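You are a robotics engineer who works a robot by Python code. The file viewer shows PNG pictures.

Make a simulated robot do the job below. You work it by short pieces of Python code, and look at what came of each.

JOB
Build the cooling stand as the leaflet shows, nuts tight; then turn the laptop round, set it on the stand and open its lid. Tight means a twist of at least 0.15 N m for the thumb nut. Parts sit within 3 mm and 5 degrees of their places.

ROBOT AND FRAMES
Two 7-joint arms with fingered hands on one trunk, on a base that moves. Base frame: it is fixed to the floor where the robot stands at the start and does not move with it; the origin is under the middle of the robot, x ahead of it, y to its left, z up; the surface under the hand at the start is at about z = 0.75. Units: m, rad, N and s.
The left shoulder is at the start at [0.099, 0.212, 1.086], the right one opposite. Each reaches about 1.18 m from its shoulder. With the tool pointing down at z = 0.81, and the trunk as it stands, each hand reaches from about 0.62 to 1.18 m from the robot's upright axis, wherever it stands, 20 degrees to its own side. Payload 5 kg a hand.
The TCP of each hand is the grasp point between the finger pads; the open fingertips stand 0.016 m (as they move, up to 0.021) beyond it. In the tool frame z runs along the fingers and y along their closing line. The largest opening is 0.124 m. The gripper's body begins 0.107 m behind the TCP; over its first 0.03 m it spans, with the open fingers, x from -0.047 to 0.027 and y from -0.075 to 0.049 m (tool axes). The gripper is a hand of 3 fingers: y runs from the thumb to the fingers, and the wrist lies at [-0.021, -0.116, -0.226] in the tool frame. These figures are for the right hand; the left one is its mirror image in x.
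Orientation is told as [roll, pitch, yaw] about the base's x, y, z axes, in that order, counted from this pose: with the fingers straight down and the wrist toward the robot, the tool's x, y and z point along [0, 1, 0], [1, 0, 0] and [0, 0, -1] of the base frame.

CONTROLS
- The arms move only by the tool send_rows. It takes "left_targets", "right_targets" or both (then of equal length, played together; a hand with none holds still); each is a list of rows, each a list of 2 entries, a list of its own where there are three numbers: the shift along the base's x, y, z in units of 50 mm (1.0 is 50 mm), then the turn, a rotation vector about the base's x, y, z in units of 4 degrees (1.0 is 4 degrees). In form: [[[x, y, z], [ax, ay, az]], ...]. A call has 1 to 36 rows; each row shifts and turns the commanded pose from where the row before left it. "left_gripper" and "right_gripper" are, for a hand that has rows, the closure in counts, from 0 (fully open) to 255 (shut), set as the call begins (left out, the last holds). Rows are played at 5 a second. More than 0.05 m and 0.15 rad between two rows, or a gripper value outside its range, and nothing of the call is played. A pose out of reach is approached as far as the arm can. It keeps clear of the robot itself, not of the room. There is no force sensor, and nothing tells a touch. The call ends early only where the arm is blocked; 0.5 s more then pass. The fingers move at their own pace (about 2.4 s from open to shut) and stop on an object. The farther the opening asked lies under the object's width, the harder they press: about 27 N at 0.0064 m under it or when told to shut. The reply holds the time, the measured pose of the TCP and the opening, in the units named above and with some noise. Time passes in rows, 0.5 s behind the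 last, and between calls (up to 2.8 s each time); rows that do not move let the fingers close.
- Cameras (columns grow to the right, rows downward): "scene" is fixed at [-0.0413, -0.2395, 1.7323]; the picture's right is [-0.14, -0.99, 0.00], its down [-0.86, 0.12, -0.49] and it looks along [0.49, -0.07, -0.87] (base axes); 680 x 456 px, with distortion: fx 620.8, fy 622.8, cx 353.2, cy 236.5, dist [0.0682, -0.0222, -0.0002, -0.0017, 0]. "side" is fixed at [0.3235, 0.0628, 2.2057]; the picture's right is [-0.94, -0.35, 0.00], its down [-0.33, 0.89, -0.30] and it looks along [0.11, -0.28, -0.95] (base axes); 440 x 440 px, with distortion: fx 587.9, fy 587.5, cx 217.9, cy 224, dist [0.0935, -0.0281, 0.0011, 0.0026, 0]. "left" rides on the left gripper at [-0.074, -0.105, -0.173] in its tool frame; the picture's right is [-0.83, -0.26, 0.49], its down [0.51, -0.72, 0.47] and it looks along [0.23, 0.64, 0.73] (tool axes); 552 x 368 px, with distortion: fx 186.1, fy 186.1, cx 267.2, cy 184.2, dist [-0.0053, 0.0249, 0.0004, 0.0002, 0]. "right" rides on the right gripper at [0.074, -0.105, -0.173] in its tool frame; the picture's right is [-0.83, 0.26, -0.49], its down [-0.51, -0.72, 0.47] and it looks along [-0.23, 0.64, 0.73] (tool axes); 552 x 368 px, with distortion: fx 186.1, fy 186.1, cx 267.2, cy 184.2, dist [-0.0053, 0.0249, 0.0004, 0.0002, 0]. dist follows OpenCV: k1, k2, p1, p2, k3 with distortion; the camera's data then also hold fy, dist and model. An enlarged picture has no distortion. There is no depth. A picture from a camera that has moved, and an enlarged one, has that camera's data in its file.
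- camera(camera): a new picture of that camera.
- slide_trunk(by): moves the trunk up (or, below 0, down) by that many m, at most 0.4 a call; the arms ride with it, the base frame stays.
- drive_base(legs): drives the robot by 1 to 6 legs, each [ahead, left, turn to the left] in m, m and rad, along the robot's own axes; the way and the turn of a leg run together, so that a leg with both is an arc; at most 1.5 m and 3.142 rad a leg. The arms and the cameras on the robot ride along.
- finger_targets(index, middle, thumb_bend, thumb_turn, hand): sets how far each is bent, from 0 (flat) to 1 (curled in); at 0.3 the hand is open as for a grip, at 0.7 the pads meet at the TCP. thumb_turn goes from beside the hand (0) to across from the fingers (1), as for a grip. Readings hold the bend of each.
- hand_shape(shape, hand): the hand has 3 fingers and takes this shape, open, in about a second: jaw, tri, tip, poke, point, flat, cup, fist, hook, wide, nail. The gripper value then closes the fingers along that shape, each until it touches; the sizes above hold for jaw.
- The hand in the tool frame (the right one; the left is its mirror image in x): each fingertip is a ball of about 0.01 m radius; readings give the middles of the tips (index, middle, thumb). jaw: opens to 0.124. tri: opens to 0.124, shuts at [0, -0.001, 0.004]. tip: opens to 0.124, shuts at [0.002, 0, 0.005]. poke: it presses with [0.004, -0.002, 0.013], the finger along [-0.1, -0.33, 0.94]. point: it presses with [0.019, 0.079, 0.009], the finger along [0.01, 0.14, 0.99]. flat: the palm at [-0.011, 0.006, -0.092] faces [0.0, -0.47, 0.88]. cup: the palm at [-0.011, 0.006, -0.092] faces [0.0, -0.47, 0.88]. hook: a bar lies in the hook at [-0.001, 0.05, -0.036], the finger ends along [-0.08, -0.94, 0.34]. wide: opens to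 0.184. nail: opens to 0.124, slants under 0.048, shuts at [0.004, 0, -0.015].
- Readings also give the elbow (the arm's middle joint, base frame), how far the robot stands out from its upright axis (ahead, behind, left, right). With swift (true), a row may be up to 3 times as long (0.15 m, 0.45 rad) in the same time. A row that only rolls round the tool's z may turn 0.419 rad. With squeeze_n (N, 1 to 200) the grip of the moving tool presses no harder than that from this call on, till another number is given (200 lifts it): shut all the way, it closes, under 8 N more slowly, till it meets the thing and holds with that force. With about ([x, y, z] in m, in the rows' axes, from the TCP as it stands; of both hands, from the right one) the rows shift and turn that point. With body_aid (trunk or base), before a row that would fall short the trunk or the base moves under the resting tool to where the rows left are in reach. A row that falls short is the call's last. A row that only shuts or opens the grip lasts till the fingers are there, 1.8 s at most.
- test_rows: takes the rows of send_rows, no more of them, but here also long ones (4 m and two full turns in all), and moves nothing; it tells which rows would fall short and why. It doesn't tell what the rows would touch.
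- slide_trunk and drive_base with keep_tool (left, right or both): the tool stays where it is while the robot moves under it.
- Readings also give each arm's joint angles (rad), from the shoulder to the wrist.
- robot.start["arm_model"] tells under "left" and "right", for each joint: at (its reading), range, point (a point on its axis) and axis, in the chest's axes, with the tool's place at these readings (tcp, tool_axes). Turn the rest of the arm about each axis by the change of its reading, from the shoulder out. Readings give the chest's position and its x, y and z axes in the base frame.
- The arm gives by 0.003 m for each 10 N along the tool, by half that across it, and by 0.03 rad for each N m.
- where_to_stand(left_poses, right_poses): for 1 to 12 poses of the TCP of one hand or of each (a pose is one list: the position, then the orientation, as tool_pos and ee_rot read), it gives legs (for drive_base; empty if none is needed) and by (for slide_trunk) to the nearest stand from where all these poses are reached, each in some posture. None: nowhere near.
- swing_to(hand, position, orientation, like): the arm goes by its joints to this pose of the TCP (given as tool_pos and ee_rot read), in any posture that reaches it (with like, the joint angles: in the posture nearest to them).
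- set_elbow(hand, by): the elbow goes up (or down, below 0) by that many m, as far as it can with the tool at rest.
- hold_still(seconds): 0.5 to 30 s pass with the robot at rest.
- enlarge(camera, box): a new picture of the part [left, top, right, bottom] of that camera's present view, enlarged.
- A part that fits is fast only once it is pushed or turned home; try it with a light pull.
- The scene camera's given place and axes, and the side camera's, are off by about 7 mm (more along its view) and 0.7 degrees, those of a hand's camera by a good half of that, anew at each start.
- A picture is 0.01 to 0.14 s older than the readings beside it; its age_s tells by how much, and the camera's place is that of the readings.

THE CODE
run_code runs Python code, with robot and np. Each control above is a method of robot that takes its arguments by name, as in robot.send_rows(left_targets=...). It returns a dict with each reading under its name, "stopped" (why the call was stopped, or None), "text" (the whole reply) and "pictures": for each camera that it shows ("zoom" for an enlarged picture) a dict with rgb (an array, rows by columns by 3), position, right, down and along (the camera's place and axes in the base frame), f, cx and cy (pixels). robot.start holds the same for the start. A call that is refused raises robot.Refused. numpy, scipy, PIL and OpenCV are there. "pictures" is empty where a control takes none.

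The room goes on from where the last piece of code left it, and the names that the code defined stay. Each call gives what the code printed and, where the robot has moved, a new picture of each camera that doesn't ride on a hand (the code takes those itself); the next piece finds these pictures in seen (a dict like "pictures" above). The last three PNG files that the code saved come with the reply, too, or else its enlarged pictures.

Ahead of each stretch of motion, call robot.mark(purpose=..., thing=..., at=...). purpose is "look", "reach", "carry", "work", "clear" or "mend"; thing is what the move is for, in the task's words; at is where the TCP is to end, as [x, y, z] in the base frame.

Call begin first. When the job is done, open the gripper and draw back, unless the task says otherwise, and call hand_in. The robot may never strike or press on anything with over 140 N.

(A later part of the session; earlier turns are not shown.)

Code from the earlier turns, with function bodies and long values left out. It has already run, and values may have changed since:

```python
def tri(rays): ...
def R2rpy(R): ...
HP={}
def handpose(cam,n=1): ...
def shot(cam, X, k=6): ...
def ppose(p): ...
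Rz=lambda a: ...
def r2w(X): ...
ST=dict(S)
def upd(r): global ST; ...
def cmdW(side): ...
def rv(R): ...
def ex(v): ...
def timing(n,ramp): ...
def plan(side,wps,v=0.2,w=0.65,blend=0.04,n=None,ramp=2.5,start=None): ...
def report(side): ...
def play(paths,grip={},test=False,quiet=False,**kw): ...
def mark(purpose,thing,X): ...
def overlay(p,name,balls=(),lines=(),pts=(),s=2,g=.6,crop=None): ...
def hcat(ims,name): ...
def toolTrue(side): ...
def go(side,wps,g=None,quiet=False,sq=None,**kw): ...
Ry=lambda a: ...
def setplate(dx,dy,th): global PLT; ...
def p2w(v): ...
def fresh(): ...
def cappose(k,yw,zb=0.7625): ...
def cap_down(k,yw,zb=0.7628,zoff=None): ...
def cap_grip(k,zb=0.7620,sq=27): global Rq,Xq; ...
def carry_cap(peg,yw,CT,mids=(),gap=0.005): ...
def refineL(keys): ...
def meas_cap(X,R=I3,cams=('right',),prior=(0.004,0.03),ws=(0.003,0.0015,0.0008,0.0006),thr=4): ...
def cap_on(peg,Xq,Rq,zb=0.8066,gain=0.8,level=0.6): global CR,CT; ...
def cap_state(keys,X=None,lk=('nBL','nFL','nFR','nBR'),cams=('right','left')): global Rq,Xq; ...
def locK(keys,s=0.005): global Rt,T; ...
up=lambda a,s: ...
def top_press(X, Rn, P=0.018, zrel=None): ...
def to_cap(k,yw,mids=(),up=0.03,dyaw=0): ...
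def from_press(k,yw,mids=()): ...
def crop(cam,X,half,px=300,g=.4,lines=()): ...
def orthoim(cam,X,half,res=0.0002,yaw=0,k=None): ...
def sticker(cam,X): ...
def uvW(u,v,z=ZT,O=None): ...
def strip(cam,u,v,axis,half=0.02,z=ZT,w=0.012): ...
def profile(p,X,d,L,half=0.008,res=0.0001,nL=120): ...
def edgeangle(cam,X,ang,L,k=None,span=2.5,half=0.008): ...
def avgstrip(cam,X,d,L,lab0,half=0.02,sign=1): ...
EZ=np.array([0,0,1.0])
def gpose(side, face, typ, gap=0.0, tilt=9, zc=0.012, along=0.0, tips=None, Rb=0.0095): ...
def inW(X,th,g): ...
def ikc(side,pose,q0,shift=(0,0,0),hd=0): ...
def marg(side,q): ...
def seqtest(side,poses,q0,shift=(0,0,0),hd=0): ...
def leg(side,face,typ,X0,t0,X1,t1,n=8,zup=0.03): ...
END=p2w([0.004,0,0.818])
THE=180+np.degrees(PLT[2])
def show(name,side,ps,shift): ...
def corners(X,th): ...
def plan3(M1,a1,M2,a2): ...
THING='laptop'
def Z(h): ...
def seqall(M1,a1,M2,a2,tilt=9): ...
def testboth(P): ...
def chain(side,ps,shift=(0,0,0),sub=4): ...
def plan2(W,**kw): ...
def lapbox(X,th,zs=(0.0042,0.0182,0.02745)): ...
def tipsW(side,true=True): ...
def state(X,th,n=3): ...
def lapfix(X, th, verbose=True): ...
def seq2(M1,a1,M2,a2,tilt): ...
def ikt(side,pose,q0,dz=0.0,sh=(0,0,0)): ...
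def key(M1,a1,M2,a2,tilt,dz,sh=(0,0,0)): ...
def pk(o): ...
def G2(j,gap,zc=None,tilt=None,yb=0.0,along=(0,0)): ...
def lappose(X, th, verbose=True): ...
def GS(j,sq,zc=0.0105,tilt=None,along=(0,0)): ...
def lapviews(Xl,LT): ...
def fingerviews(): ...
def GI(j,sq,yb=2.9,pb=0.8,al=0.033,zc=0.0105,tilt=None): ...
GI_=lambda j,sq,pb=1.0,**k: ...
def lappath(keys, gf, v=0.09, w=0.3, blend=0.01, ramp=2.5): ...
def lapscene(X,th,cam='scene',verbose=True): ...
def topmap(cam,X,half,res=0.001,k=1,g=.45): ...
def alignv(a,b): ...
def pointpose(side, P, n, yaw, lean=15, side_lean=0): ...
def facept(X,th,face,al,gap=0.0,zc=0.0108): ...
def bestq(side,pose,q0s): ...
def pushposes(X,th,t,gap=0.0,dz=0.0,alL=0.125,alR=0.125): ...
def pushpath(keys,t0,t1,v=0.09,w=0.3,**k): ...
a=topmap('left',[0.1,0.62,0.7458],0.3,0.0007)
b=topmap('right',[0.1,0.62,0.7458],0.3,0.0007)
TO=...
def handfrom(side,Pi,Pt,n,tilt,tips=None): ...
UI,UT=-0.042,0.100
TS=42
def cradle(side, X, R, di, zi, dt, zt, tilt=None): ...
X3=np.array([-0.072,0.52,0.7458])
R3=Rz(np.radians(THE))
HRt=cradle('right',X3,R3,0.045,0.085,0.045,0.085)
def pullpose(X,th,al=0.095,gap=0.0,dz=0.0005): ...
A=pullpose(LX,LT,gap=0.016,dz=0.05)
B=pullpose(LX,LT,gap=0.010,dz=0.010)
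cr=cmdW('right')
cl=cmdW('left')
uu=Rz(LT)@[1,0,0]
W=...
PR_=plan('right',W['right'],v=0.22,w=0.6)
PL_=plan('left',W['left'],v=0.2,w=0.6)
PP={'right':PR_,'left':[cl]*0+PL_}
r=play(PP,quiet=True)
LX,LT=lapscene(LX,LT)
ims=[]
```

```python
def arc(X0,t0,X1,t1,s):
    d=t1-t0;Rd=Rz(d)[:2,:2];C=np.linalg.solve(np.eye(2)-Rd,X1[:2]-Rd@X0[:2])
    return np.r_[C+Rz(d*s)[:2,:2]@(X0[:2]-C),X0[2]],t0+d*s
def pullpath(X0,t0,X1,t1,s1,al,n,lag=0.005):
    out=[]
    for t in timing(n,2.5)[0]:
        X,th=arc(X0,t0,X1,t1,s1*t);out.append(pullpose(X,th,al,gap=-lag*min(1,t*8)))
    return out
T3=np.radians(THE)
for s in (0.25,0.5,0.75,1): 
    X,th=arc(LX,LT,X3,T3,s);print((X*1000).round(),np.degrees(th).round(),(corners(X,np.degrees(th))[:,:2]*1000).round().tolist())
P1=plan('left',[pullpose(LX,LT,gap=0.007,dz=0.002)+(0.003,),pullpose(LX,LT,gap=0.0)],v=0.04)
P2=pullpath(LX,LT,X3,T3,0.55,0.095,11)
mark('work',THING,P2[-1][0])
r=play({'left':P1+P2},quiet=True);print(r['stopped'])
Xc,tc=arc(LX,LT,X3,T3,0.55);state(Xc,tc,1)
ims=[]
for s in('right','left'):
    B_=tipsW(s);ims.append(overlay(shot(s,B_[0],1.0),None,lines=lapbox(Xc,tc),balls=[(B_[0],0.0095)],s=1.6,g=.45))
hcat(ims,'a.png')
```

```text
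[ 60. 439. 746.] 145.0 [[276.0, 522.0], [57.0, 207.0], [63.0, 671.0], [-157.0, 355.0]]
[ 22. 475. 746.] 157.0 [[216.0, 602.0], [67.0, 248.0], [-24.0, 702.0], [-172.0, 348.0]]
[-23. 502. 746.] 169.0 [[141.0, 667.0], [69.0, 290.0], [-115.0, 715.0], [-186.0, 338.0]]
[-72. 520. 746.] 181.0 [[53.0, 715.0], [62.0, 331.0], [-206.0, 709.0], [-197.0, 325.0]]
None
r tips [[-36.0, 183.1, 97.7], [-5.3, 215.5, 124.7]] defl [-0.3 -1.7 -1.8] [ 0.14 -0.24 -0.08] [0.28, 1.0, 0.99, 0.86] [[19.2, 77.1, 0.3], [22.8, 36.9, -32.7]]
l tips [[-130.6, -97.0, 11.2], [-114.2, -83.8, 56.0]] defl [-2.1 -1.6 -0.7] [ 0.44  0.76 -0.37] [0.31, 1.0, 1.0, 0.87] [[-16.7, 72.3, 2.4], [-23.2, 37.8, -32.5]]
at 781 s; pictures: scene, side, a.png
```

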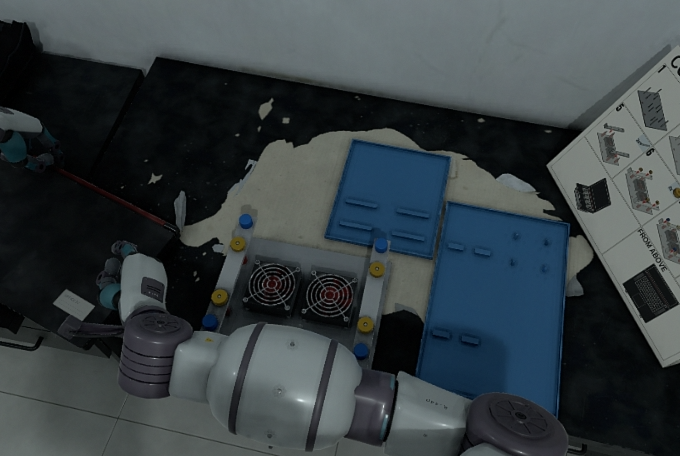

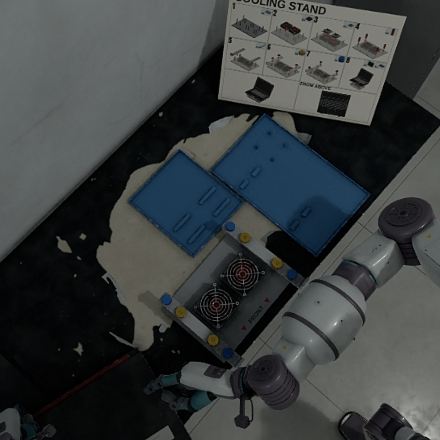

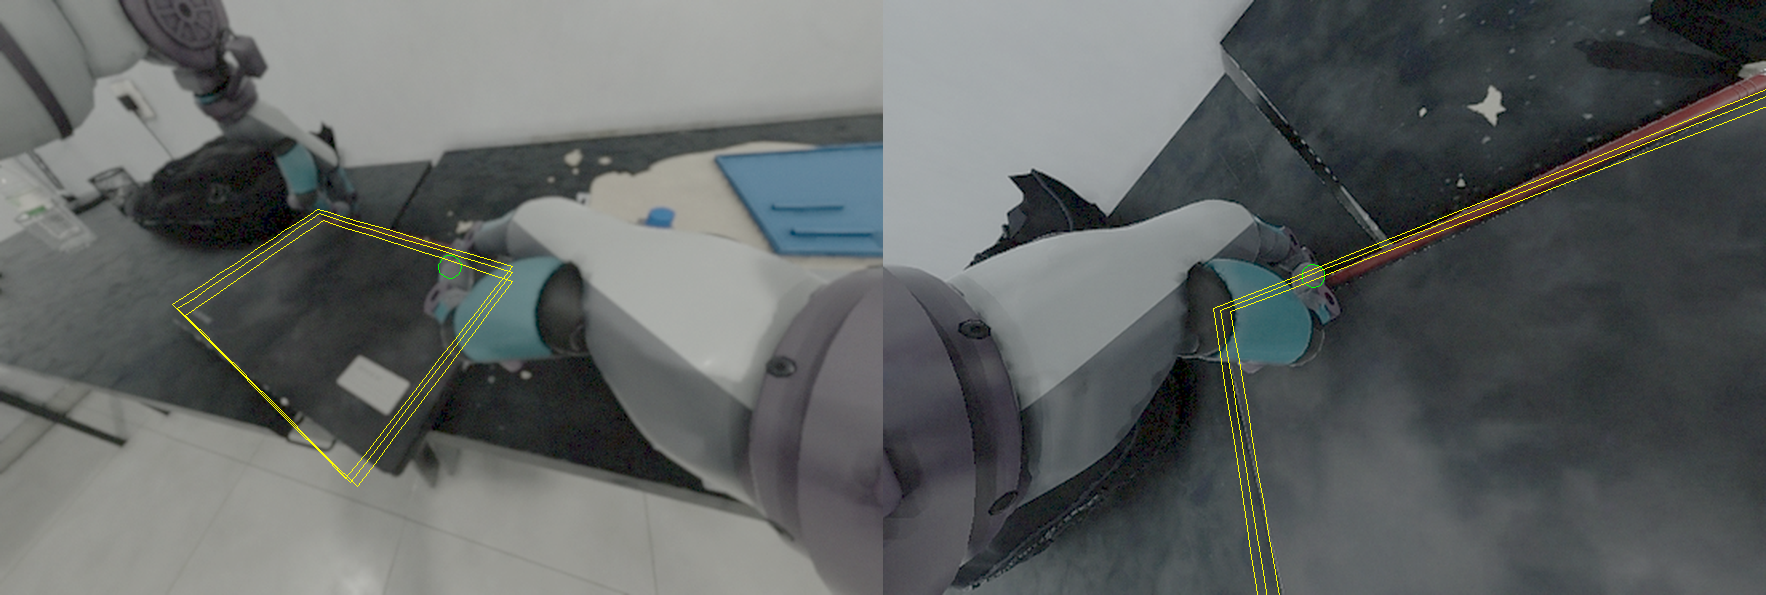

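```python
def lap2(X,th,cams=('scene','right'),verbose=True):
    for it in range(2):
        Sx=np.array(X)+Rz(th)@[0.0775,0.1308,0.02745];rays=[];an=[]
        for c_ in cams:
            if c_ in('left','right') and c_ not in HP: handpose(c_)
            ry,a,sz=sticker(c_,Sx);rays.append(ry);a=np.radians(a+1.5);an.append(a+np.pi*np.round((th-a)/np.pi))
            if verbose and it: print(c_,'%.2f'%np.degrees(an[-1]),sz.round(1))
        S,e=tri(rays);th=np.mean(an);X=np.r_[(S-Rz(th)@[0.0775,0.1308,0])[:2],X[2]]
    if verbose: print('laptop',(X*1000).round(1),'%.2f'%np.degrees(th),'sticker',(S*1000).round(1),np.round(e,4))
    return X,th
LX,LT=lap2(Xc+[0,-0.015,0],tc+np.radians(3));state(LX,LT,1)
ims=[]
for s in('right','left'):
    B_=tipsW(s);ims.append(overlay(shot(s,B_[0],1.0),None,lines=lapbox(LX,LT),balls=[(B_[0],0.0095)],s=1.6,g=.45))
hcat(ims,'a.png')
```

```text
scene 164.73 [30.8 62.9]
right 164.26 [31.2 63.2]
laptop [ 10.9 466.4 745.8] 164.49 sticker [-98.8 361.  771.8] [0.0002 0.0002]
r tips [[-18.9, 170.6, 97.7], [14.5, 200.3, 124.7]] defl [-0.5 -1.7 -1.8] [ 0.11 -0.25 -0.08] [0.28, 1.0, 0.99, 0.86] [[19.2, 77.1, 0.3], [22.8, 36.9, -32.7]]
l tips [[-136.9, -100.5, 11.2], [-119.4, -88.7, 56.0]] defl [-2.2 -1.4 -0.7] [ 0.5   0.72 -0.37] [0.31, 1.0, 1.0, 0.87] [[-16.7, 72.3, 2.4], [-23.2, 37.8, -32.5]]
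at 781 s; pictures: a.png
```

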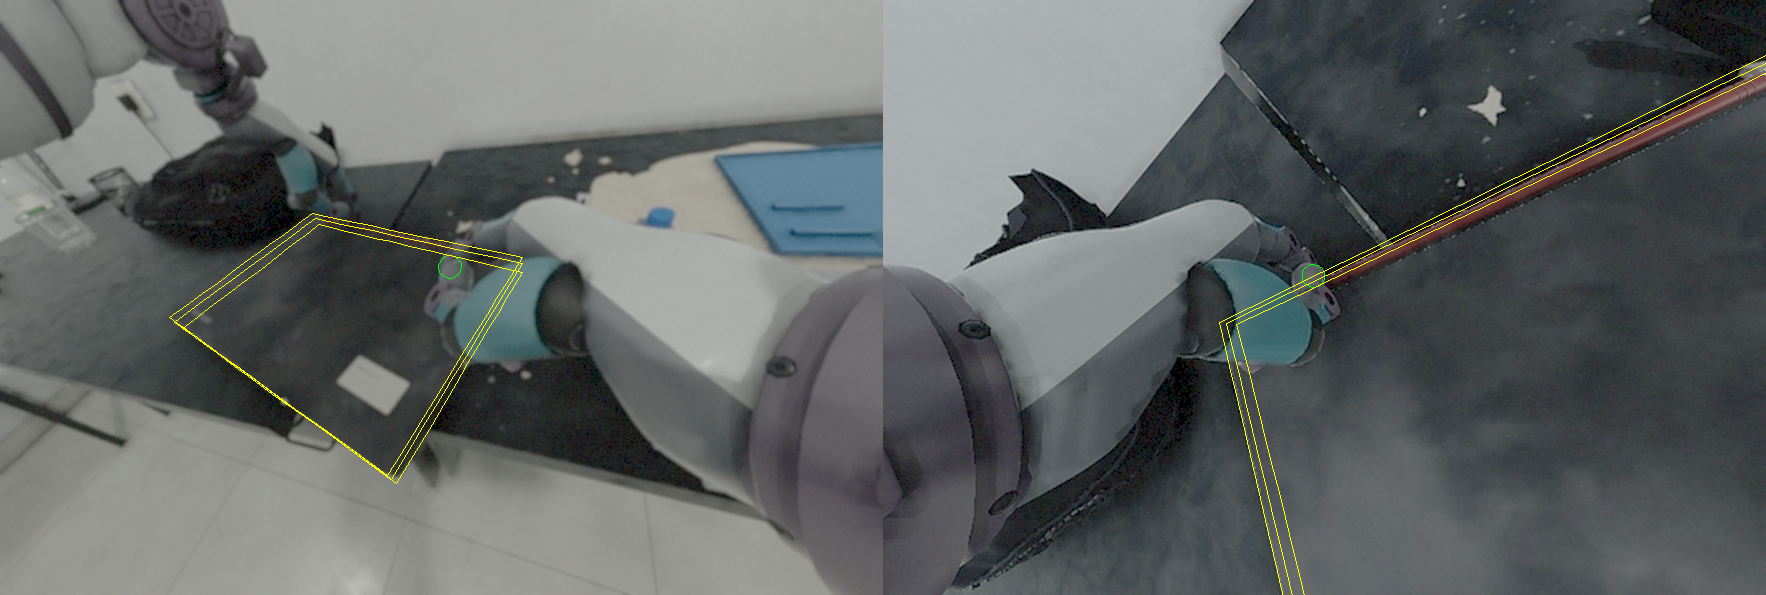

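```python
X3=np.array([-0.08,0.497,0.7458]);T3=np.radians(180.5)
P1=plan('left',[pullpose(LX,LT,0.098,gap=0.005,dz=0.001)+(0.004,),pullpose(LX,LT,0.056,gap=0.005,dz=0.001)+(0.004,),pullpose(LX,LT,0.052,gap=-0.001)],v=0.07)
P2=pullpath(LX,LT,X3,T3,0.7,0.052,7,lag=0.004)
mark('work',THING,P2[-1][0])
r=play({'left':P1+P2},quiet=True);print(r['stopped'])
Xc,tc=arc(LX,LT,X3,T3,0.7);print(Xc,np.degrees(tc))
LX,LT=lap2(Xc,tc,cams=('right','scene'));state(LX,LT,1)
ims=[]
for s in('right','left'):
    B_=tipsW(s);ims.append(overlay(shot(s,B_[0],1.0),None,lines=lapbox(LX,LT),balls=[(B_[0],0.0095)],s=1.6,g=.45))
hcat(ims,'a.png')
```

```text
None
[-0.0519  0.4905  0.7458] 175.69775748181524
right 191.07 [31.4 96.8]
scene 173.76 [38.1 90.2]
laptop [-133.   407.4  745.8] 182.42 sticker [-204.9  273.4  758.8] [0.0031 0.0031]
r tips [[-111.6, 115.5, 96.1], [-70.8, 133.5, 123.1]] defl [-0.9 -1.1 -3.3] [ 0.04 -0.37 -0.06] [0.28, 1.0, 0.99, 0.86] [[19.2, 77.1, 0.3], [22.8, 36.9, -32.7]]
l tips [[-225.9, -119.9, 11.6], [-203.4, -113.6, 56.6]] defl [-2.8 -1.5 -0.5] [ 0.3   0.6  -0.12] [0.3, 1.0, 1.0, 0.87] [[-15.9, 75.3, 0.8], [-23.2, 37.8, -32.5]]
at 785 s; pictures: scene, side, a.png
```

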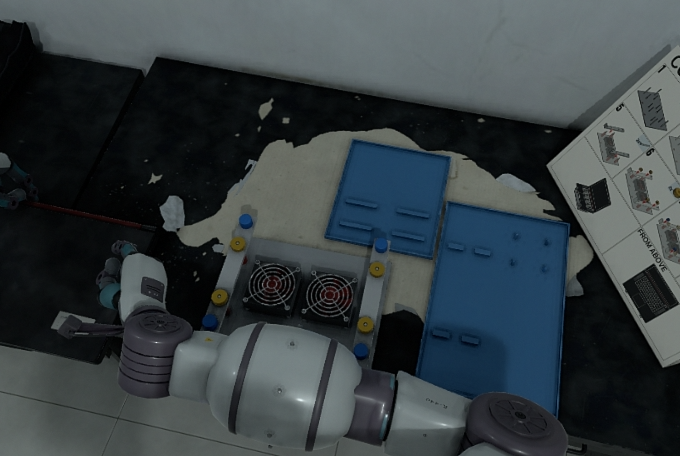

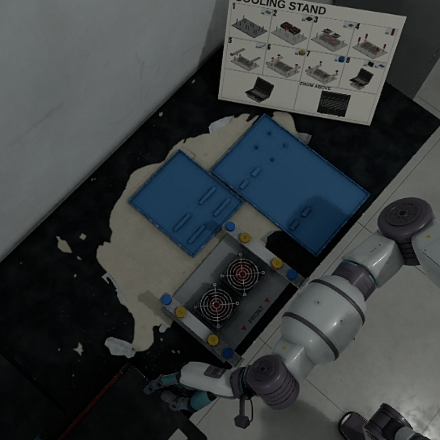

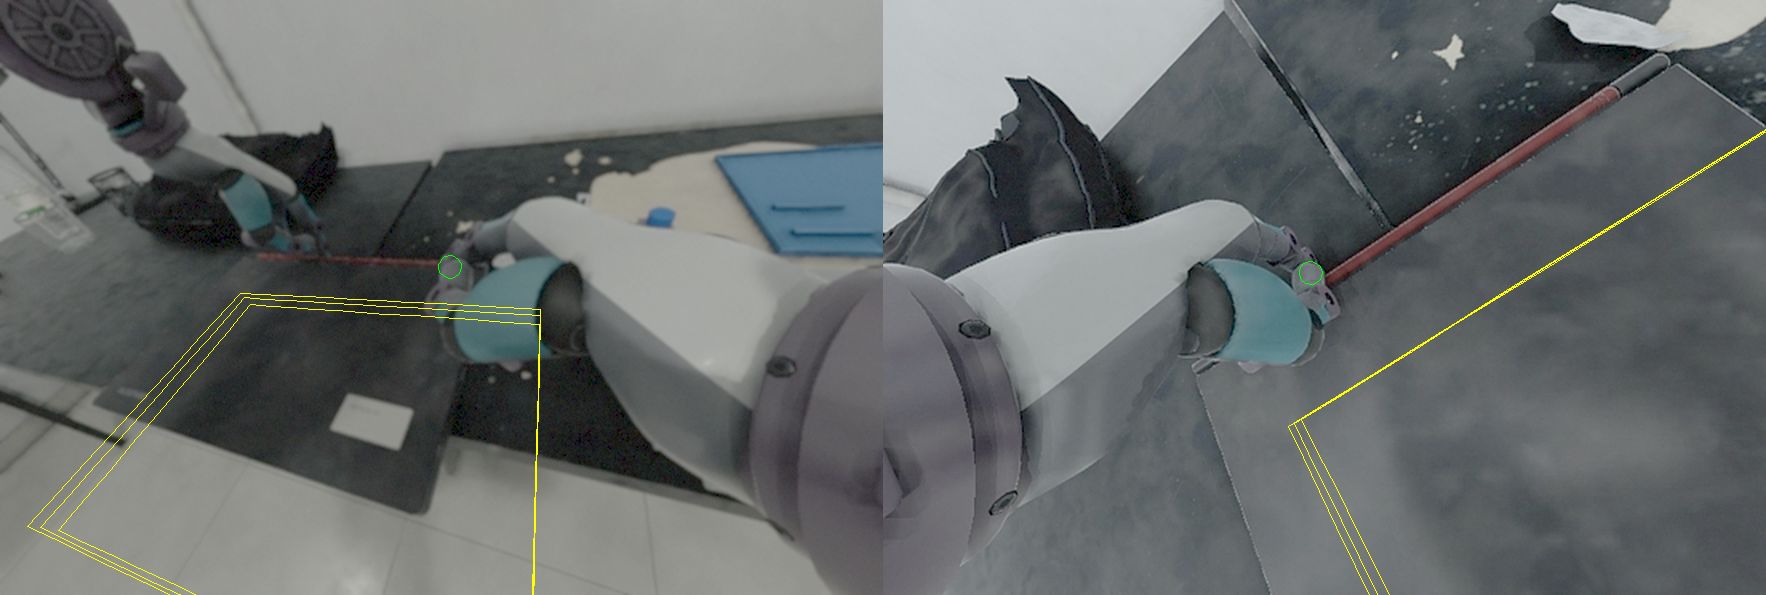

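```python
from scipy.ndimage import label,binary_fill_holes
def sticker(cam,X,half=0.06,nrm=None):
    im,G,p=orthoim(cam,X,half,0.0002);g=im.mean(2);n=g.shape[0];c=g[n//2-120:n//2+120,n//2-120:n//2+120]
    thr=(np.percentile(c,97)+np.percentile(g,25))/2;lb,k=label(g>thr);best=None
    for i in np.nonzero(np.bincount(lb.ravel())>15000)[0]:
        if i==0: continue
        m=binary_fill_holes(lb==i);P=G[m];w,v=np.linalg.eigh(np.cov(P[:,:2].T));sz=np.sqrt(12*w)*1000;sc=abs(sz[0]-31)+abs(sz[1]-63)
        if best is None or sc<best[0]: best=(sc,P.mean(0),v,sz)
    sc,c,v,sz=best;a=np.degrees(np.arctan2(v[1,0],v[0,0]));a=(a+90)%180-90
    o=ppose(p)[0];d=c-o;return (o,d/np.linalg.norm(d)),a,sz
LX,LT=lapscene(Xc-Z(0.002),tc,cam='right');LX[2]=0.7458;state(LX,LT,1)
ims=[]
for s in('right','left'):
    B_=tipsW(s);ims.append(overlay(shot(s,B_[0],1.0),None,lines=lapbox(LX,LT),balls=[(B_[0],0.0095)],s=1.6,g=.45))
hcat(ims,'a.png')
overlay(shot('right',LX+Rz(LT)@[0.11,0.05,0.01],2.2),'b.png',lines=lapbox(LX,LT,zs=(0.02745,)),s=2.4,g=.45)
```

```text
laptop [-53.1 477.  743.8] 179.94 [31.3 63.3]
r tips [[-36.7, 180.3, 96.1], [3.3, 200.0, 123.1]] defl [-0.8 -1.2 -3.3] [ 0.05 -0.37 -0.06] [0.28, 1.0, 0.99, 0.86] [[19.2, 77.1, 0.3], [22.8, 36.9, -32.7]]
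l tips [[-140.7, -59.9, 11.6], [-118.5, -52.6, 56.6]] defl [-2.8 -1.6 -0.5] [ 0.27  0.61 -0.12] [0.3, 1.0, 1.0, 0.87] [[-15.9, 75.3, 0.8], [-23.2, 37.8, -32.5]]
at 785 s; pictures: a.png, b.png
```

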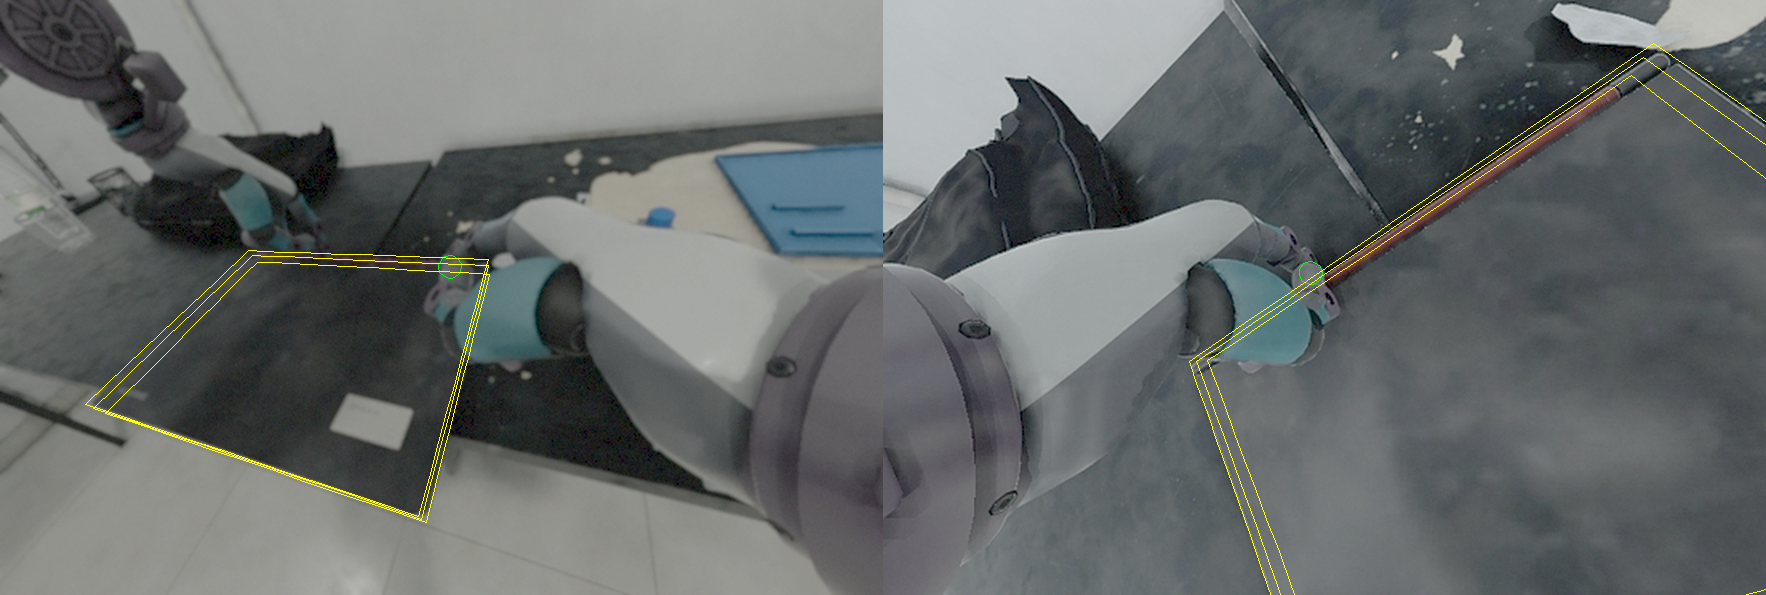

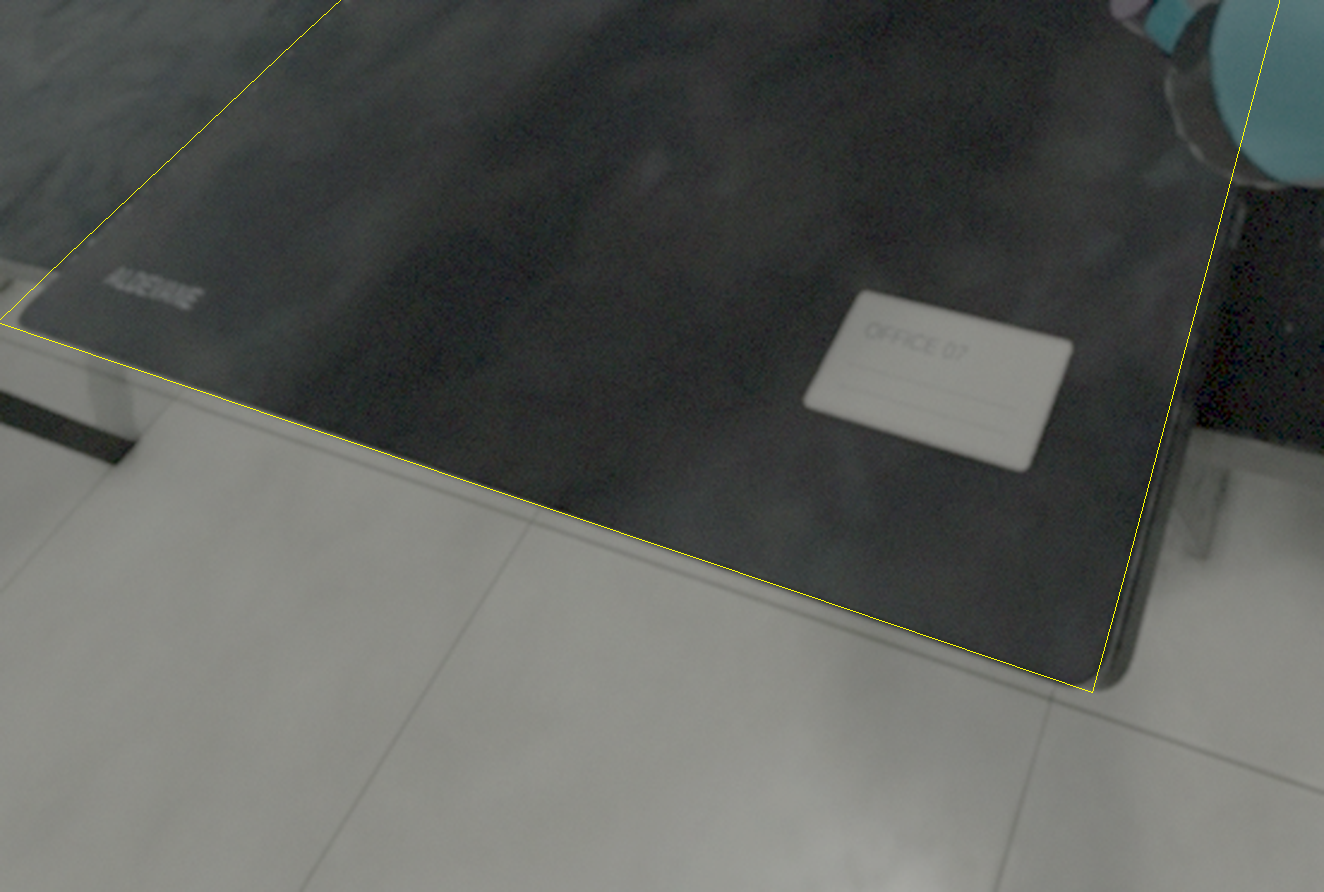

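```python
cl=cmdW('left');X4=np.array([-0.068,0.478,0.7458]);T4=np.radians(183)
HLt=cradle('left',X4+[0,0.03,0],Rz(T4),0.035,0.07,0.035,0.065)
mark('work',THING,cl[0]+[-0.016,0.003,0])
go('left',[(cl[0]+[-0.016,0.003,0],cl[1])],v=0.05,quiet=True)
cl=cmdW('left');mark('reach',THING,HLt[0])
PL_=plan('left',[(cl[0]+[0.013,0,0.004],cl[1],0.005),(cl[0]+[0.014,0.005,0.06],cl[1],0.03),HLt],v=0.2,w=0.6)
r=play({'left':PL_},test=True)
if 'every row is in reach' in r['text']:
    r=play({'left':PL_},quiet=True);print(r['stopped'])
    upd(robot.hand_shape(shape='tip',hand='left'));upd(robot.hand_shape(shape='tip',hand='right'))
    LX,LT=lap2(X4,T4,cams=('right','left'));state(LX,LT,1);report('left');report('right')
    ims=[]
    for s in('right','left'):
        B_=tipsW(s);ims.append(overlay(shot(s,B_[0],1.0),None,lines=lapbox(LX,LT),balls=[(b,0.0095) for b in B_[[0,2]]],s=1.6,g=.45))
    hcat(ims,'a.png')
```

```text
11 rows: every row is in reach
left fingertips at the last pose, as now bent (base frame): [[0.627, 0.488, 0.834], [0.562, 0.581, 0.858], [0.591, 0.518, 0.858]]
None
right 184.54 [30.8 57.1]
left 183.04 [30.8 62.3]
laptop [-67.8 476.8 745.8] 183.79 sticker [-136.4  341.1  771.6] [0.0003 0.0003]
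r tips [[-29.3, 193.9, 82.5], [104.8, 184.8, 82.7]] defl [-0.2 -1.  -2.2] [-0.03 -0.23 -0.06] [0.31, 0.93, 0.33, 0.97] [[0.9, 68.7, 3.9], [2.1, -65.7, 4.4]]
l tips [[-41.4, -258.4, 68.1], [97.9, -261.2, 64.2]] defl [ 1.8 -2.  -1.5] [ 0.13  0.15 -0.11] [0.32, 0.93, 0.33, 0.97] [[-1.1, 66.3, 4.8], [-0.6, -73.1, 1.4]]
left W [-110.   737.   813.6] rpy [-42.2  -2.6   3.9] err [-2.   1.8 -1.6] [-0.16 -0.29  0.01] w 0.1133 q [0.124, 0.869, 0.55, 1.316, 1.817, -1.25, -0.407]
right W [-94.7 281.1 832.4] rpy [41.9 -0.1  0.5] err [-0.2  0.7 -0.3] [-0.09  0.22 -0.02] w 0.1119 q [1.204, 0.438, -1.508, 2.077, 0.073, -1.073, 2.0]
at 793 s; pictures: scene, side, a.png
```

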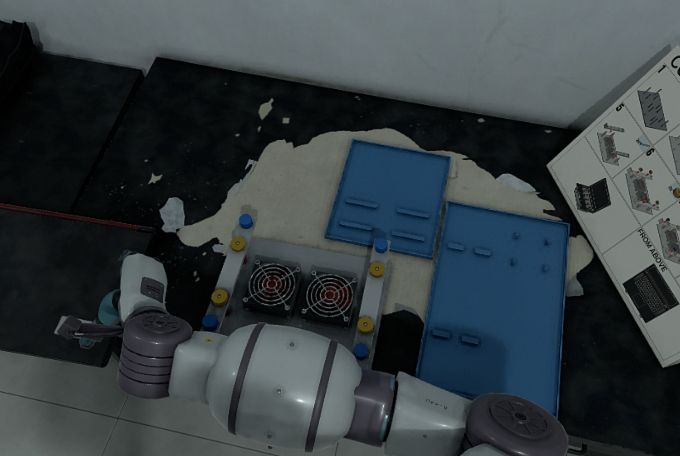

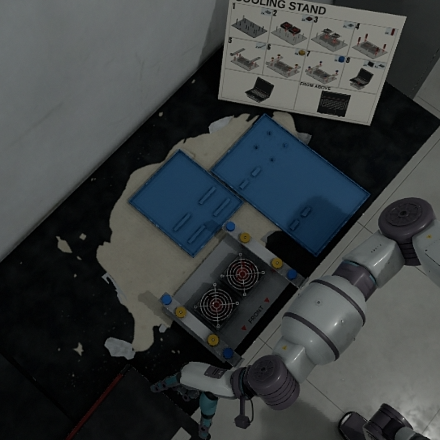

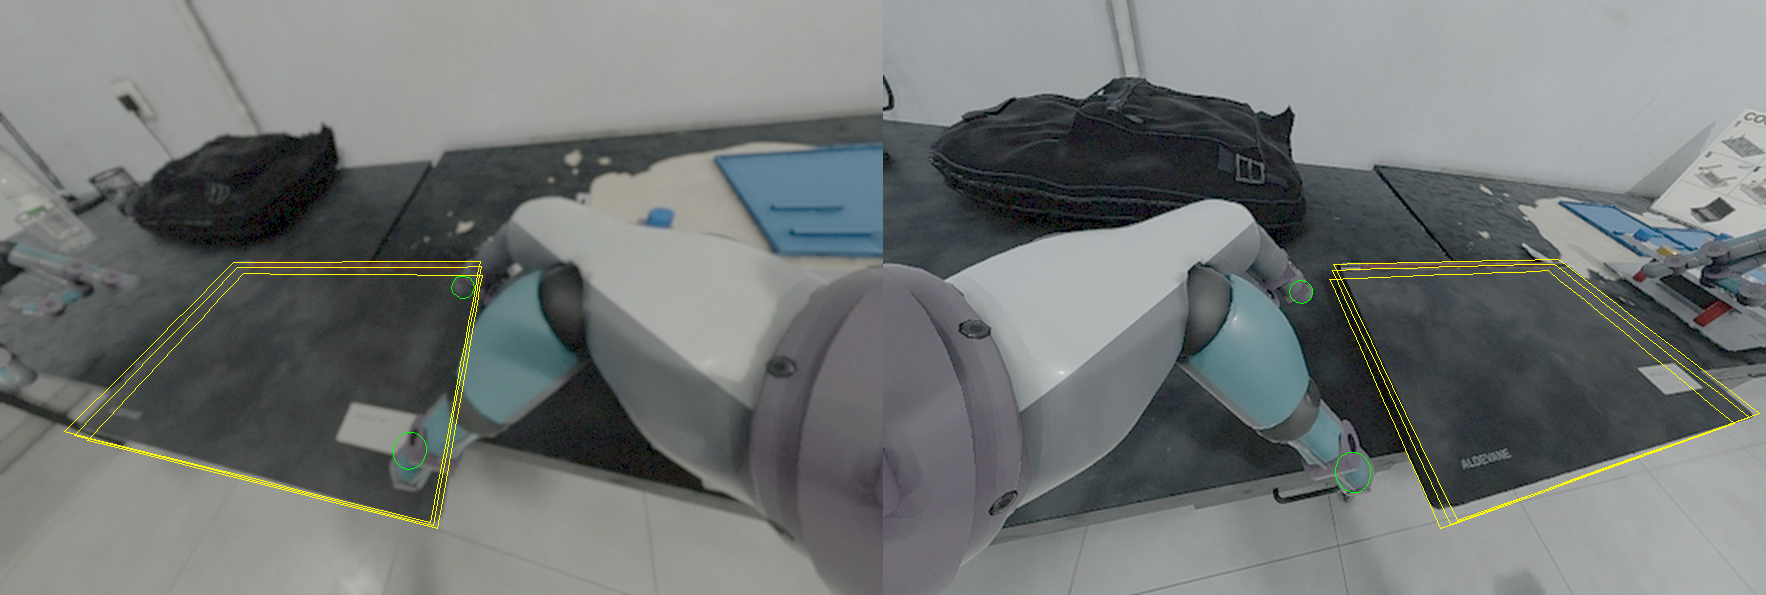

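```python
print(r2w(ST['left_elbow']),r2w(ST['right_elbow']))
Xe=LX+Rz(LT)@[0.13,0.05,0.024]
for c_,v_ in(('right',0.07),('left',-0.07)):
    print(c_,edgeangle(c_,LX+Rz(LT)@[0.128,v_,0.024],93,0.2)[0]+90)
a=topmap('left',[-0.12,0.68,0.7458],0.13,0.0003,k=2);b=topmap('left',[-0.12,0.68,0.7700],0.13,0.0003,k=2)
hcat([a,b],'a.png')
# hand outline against the stand
T_,R_=toolTrue('right')
def tb(x0,x1,y0,y1,z0,z1): 
    c=[[x0,y0],[x1,y0],[x1,y1],[x0,y1],[x0,y0]]
    return [T_+np.array([p_+[z] for p_ in c])@R_.T for z in (z0,z1)]
L=tb(-0.047,0.027,-0.075,0.049,-0.107,-0.137)
wr=T_+R_@[-0.021,-0.116,-0.226];print('wrist',wr)
overlay(shot('scene',T_+R_@[0,-0.05,-0.15],2.5),'b.png',lines=L,balls=[(wr,0.05)],s=1.5,g=.5)
overlay(shot('side',T_+R_@[0,-0.05,-0.15],2.5),'c.png',lines=L,balls=[(wr,0.05)],s=2,g=.5)
```

```text
[-0.6083  0.6439  0.9855] [-0.2312 -0.3297  0.9716]
right 182.64999999999998
left 182.5
wrist [-0.2093  0.1137  0.9842]
at 799 s; pictures: a.png, b.png, c.png
```

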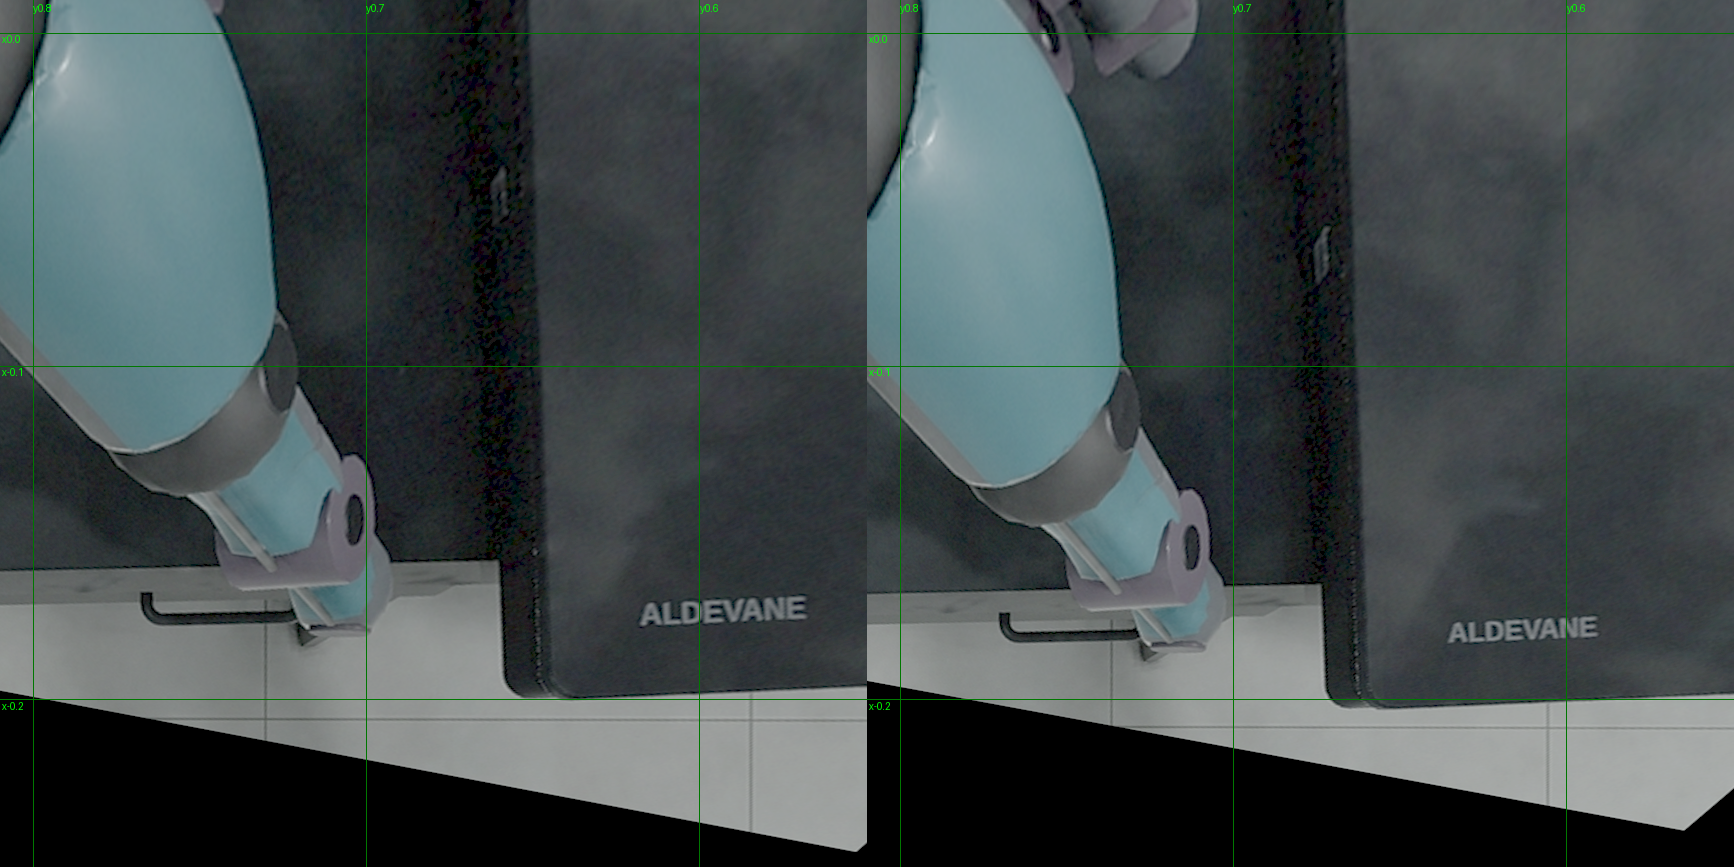

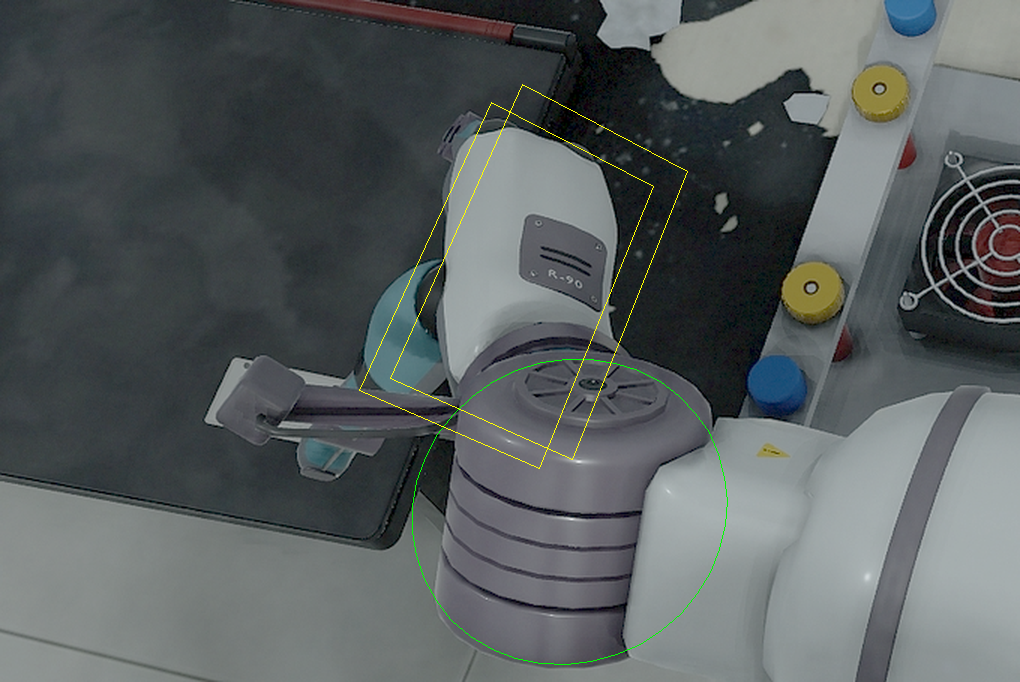

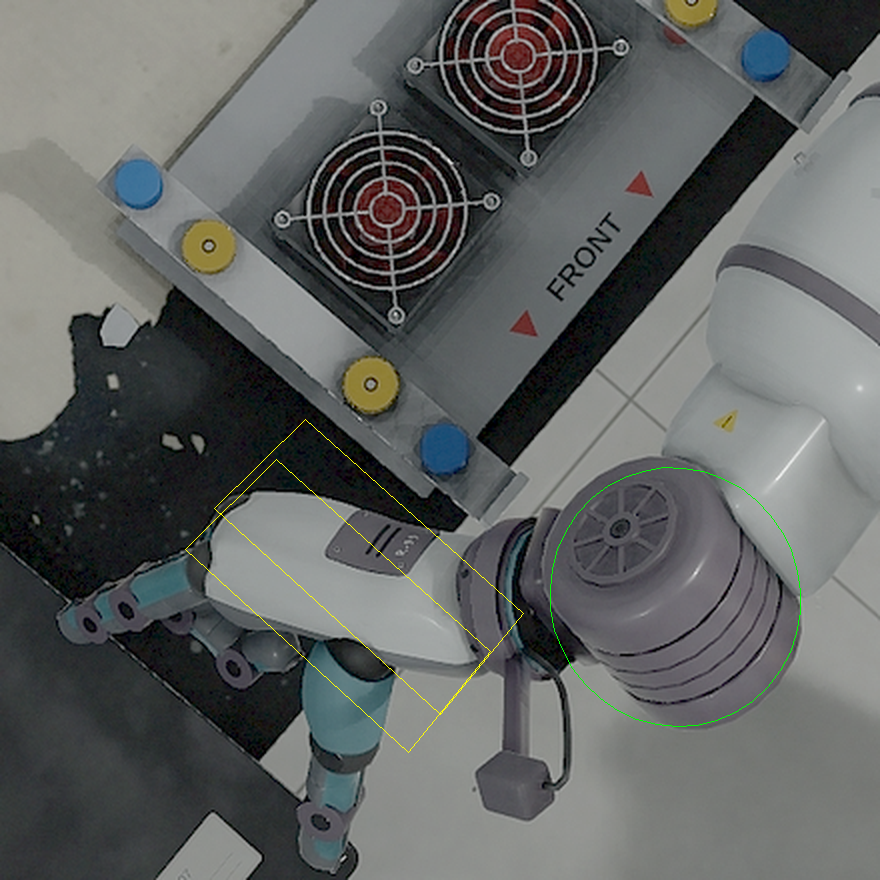

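```python
LX=np.array([-0.065,0.4745,0.7458]);LT=np.radians(182.6);UT=0.108;UI=UT-0.142;TS=42
def tiltframe(X,th,tau):
    t1=min(tau,np.radians(10.8));R=Ry(-t1);p=np.array([-0.108,0,0]);o=p-R@p
    if tau>t1:
        q=np.array([-0.13,0,0.0042]);qw=o+R@q;R=Ry(-tau);o=qw-R@q
    return np.array(X)+Rz(th)@o,Rz(th)@R
def scoop(side,tau,di,dt,zi=0.0103,ht=0.012,dz=0.0,tilt=None):
    sg=1 if side=='right' else -1;X,R=tiltframe(LX,LT,np.radians(tau))
    Pt=X+R@[UT,sg*(0.1916+dt),0.0042-ht];h=0.7458+zi-Pt[2];L=np.sqrt(0.142**2-h**2-(di-dt)**2)
    n=Rz(LT)@[0,sg,0];Pi=Pt+Rz(LT)@[-L,0,0]+n*(di-dt)+Z(h)
    return handfrom(side,Pi+Z(dz),Pt+Z(dz),n,TS if tilt is None else tilt)
def held(side,X,R,sq=0.008,sag=0.0):
    return cradle(side,np.array(X)+Z(sag),R,0.0046-sq,-0.007,0.002-sq*0.45,-0.0078)
RE=Rz(np.radians(THE))
SEQ={s:[scoop(s,-1.2,0.024,0.024,dz=0.035),scoop(s,-1.2,0.02,0.02),scoop(s,-1.2,0.0095,0.001),scoop(s,7,0.0095,-0.001),scoop(s,14,0.004,-0.001),held(s,LX+Z(0.035),Rz(LT)),
        held(s,[-0.03,0.40,0.85],Rz(LT)),held(s,[0.01,0.2,0.85],RE),held(s,END+[0.01,0,0.03],RE),held(s,END,RE),cradle(s,END,RE,0.035,-0.012,0.035,-0.012)] for s in('right','left')}
print(testboth(SEQ)['text'])
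for s in SEQ:
    for p_,(e,q) in zip(SEQ[s],chain(s,SEQ[s])):
        print(s[0],(p_[0]*1000).round(0),np.degrees(R2rpy(p_[1])).round(0),'e%.0f'%(e*1000),q.round(2),'%.2f/%d'%marg(s,q))
```

```text
every row is in reach
left fingertips at the last pose, as now bent (base frame): [[0.51, -0.003, 0.807], [0.46, 0.069, 0.843], [0.379, 0.044, 0.807]]
right fingertips at the last pose, as now bent (base frame): [[0.368, -0.435, 0.808], [0.279, -0.456, 0.844], [0.232, -0.386, 0.808]]
r [-92. 255. 782.] [42. -9.  2.] e0 [ 0.88  0.47 -1.29  2.02 -0.16 -0.88  1.76] 0.49/4
r [-92. 259. 747.] [42. -9.  2.] e0 [ 0.73  0.42 -1.16  1.95 -0.18 -0.8   1.62] 0.56/4
r [-93. 274. 747.] [42. -9. -2.] e0 [ 0.62  0.33 -1.06  1.94 -0.23 -0.83  1.54] 0.57/4
r [-92. 275. 762.] [42.  3. -2.] e0 [ 0.66  0.3  -1.    1.96  0.04 -1.01  1.47] 0.55/4
r [-90. 278. 776.] [42. 14. -0.] e0 [ 0.75  0.28 -0.97  1.94  0.31 -1.14  1.43] 0.57/4
r [-92. 282. 775.] [42. -1.  2.] e0 [ 0.69  0.31 -1.01  1.97  0.08 -0.95  1.39] 0.54/4
r [-57. 207. 845.] [42. -1.  2.] e0 [ 0.76  0.44 -0.92  2.1   0.28 -1.02  1.34] 0.41/4
r [-22.   8. 845.] [42. -1.  1.] e0 [ 0.72  0.84 -0.76  2.13  0.63 -0.76  1.22] 0.39/4
r [ -14. -193.  843.] [42. -1.  1.] e0 [ 0.74  1.25 -0.82  2.    1.24 -0.37  0.8 ] 0.51/4
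r [ -24. -193.  813.] [42. -1.  1.] e0 [ 0.7   1.23 -0.83  1.98  1.22 -0.33  0.78] 0.54/4
r [ -23. -230.  808.] [42. -0.  0.] e0 [ 0.71  1.28 -0.86  1.93  1.44 -0.28  0.58] 0.58/4
l [-112.  691.  782.] [-42.  -9.   3.] e0 [ 0.13  0.71  0.6   1.4   1.76 -1.22 -0.49] 0.79/6
l [-112.  687.  747.] [-42.  -9.   3.] e0 [ 0.17  0.67  0.59  1.35  1.72 -1.23 -0.55] 0.78/6
l [-111.  672.  747.] [-42.  -9.   7.] e0 [ 0.14  0.62  0.61  1.43  1.67 -1.17 -0.48] 0.83/6
l [-110.  671.  762.] [-42.   3.   8.] e0 [ 0.12  0.74  0.53  1.46  1.6  -1.2  -0.22] 0.81/6
l [-107.  668.  776.] [-42.  14.   6.] e0 [ 0.15  0.88  0.4   1.43  1.62 -1.26 -0.06] 0.74/6
l [-110.  664.  775.] [-42.  -1.   3.] e0 [ 0.11  0.77  0.51  1.45  1.7  -1.2  -0.32] 0.81/6
l [-75. 590. 845.] [-42.  -1.   3.] e0 [ 0.1   0.8   0.47  1.69  1.63 -1.14 -0.06] 0.83/4
l [-30. 391. 845.] [-42.  -1.   1.] e0 [ 0.21  0.75  0.15  1.96  1.31 -0.97  0.32] 0.56/4
l [-23. 190. 843.] [-42.  -1.   1.] e0 [ 0.37  0.58 -0.18  2.12  0.83 -0.99  0.71] 0.39/4
l [-33. 190. 813.] [-42.  -1.   1.] e0 [ 0.33  0.61 -0.22  2.1   0.82 -0.9   0.7 ] 0.41/4
l [-33. 228. 808.] [-42.  -0.   2.] e0 [ 0.3   0.69 -0.19  2.08  0.9  -0.85  0.68] 0.44/4
at 801 s; pictures: scene, side
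```

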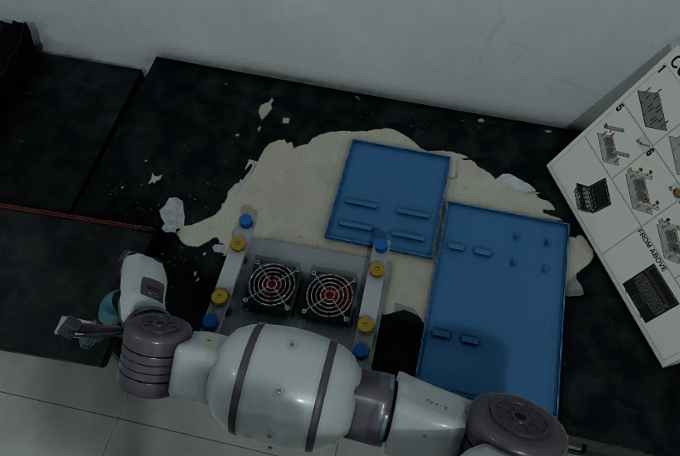

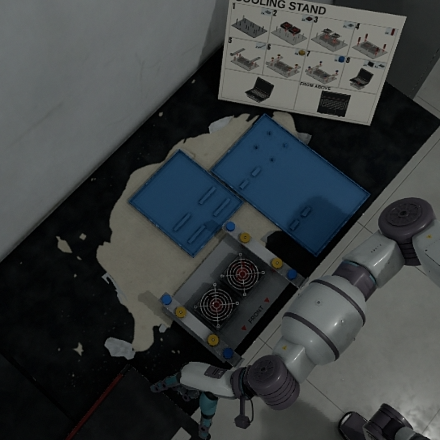

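```python
def handpts(side):
    sg=1 if side=='right' else -1;P=[]
    for t in np.linspace(0,1,8): P.append((np.array([-0.022,0.035,-0.08])*(1-t)+np.array([-0.022,-0.045,-0.145])*t,0.018))
    ax=np.array([0.011,0.061,0.071]);ax/=np.linalg.norm(ax);e1=np.cross(ax,[0,1,0]);e1/=np.linalg.norm(e1);e2=np.cross(ax,e1)
    for a in np.linspace(0,2*np.pi,24): P.append((np.array([-0.01,-0.055,-0.155])+0.03*(e1*np.cos(a)+e2*np.sin(a)),0.011))
    P.append((np.array([-0.021,-0.116,-0.226]),0.062));P.append((np.array([-0.013,0.005,-0.03]),0.012))
    return np.array([p*[sg,1,1] for p,r in P]),np.array([r for p,r in P])
def standdist(side,pose):
    P,r=handpts(side);Q=(pose[0]+P@pose[1].T-[PLT[0],PLT[1],0])@Rz(PLT[2]);Q[:,1]=abs(Q[:,1]);out=[]
    for lo,hi in (([-0.134,0.106,0.80],[0.112,0.134,0.812]),([-0.135,0.106,0.80],[-0.129,0.134,0.835]),([-0.106,0.109,0.81],[-0.084,0.131,0.822]),([-0.062,0.108,0.81],[-0.038,0.132,0.817]),([-0.1,0,0.7458],[0.1,0.14,0.752])):
        out.append((np.linalg.norm(np.maximum(0,np.maximum(lo-Q,Q-hi)),axis=1)-r).min())
    return (np.array(out)*1000).round(0),round(((pose[0]+P@pose[1].T)[:,2]-r).min()*1000-745.8,1)
for p_ in SEQ['right']: print(standdist('right',p_))
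print(standdist('right',scoop('right',-1.2,0.018,0.018,tilt=36)))
```

```text
(array([31., 13., 25., 37., 75.]), np.float64(38.2))
(array([ 7., -1., 17., 36., 49.]), np.float64(3.2))
(array([21., 10., 35., 51., 59.]), np.float64(3.2))
(array([33., 13., 34., 47., 66.]), np.float64(17.6))
(array([45., 30., 43., 46., 73.]), np.float64(29.8))
(array([41., 21., 43., 55., 84.]), np.float64(31.2))
(array([ 53.,  81.,  57.,  51., 101.]), np.float64(100.4))
(array([72., 86., 90., 78., 94.]), np.float64(100.4))
(array([ 86., 131., 105.,  88., 120.]), np.float64(98.4))
(array([ 76., 122.,  95.,  78.,  98.]), np.float64(68.4))
(array([113., 149., 128., 115., 126.]), np.float64(63.7))
(array([23.,  8., 28., 44., 60.]), np.float64(6.4))
at 801 s; pictures: none, as the robot has not moved
```

```python
print(standdist('right',scoop('right',-1.2,0.017,0.017,zi=0.013,tilt=33)),standdist('right',scoop('right',-1.2,0.0095,0.001,tilt=34)),standdist('right',scoop('right',7,0.0095,-0.001,tilt=39)))
W={s:[scoop(s,-1.2,0.02,0.02,dz=0.04,tilt=34)+(0.015,),scoop(s,-1.2,0.017,0.017,zi=0.0135,tilt=33)] for s in('right','left')}
mark('reach',THING,W['right'][-1][0])
r=play(plan2(W,v=0.08,w=0.4),quiet=True);print(r['stopped'])
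state(LX,LT,1)
fingerviews()
overlay(shot('side',p2w([-0.13,0.13,0.83]),4),'c.png',s=2,g=.5)
overlay(shot('left',LX+Rz(LT)@[0.05,-0.2,0.0],2),'a.png',s=2,g=.4,lines=lapbox(LX,LT,zs=(0.0,0.025)))
```

```text
(array([31., 17., 35., 49., 67.]), np.float64(9.4)) (array([40., 27., 47., 60., 72.]), np.float64(7.5)) (array([41., 21., 40., 50., 70.]), np.float64(19.3))
None
r tips [[-33.9, 207.7, 11.2], [108.1, 206.3, -15.4]] defl [-1.1 -2.5 -3.1] [0.09 0.07 0.1 ] [0.3, 0.93, 0.3, 0.97] [[-0.1, 71.1, 2.6], [0.2, -73.4, 1.7]]
l tips [[-26.7, -209.2, 10.9], [110.7, -210.0, -13.1]] defl [ 1.6 -1.4 -1.3] [-0.01  0.04 -0.2 ] [0.32, 0.93, 0.33, 0.97] [[-1.1, 66.3, 4.8], [-0.6, -73.1, 1.4]]
at 805 s; pictures: scene, side, b.png, c.png, a.png
```

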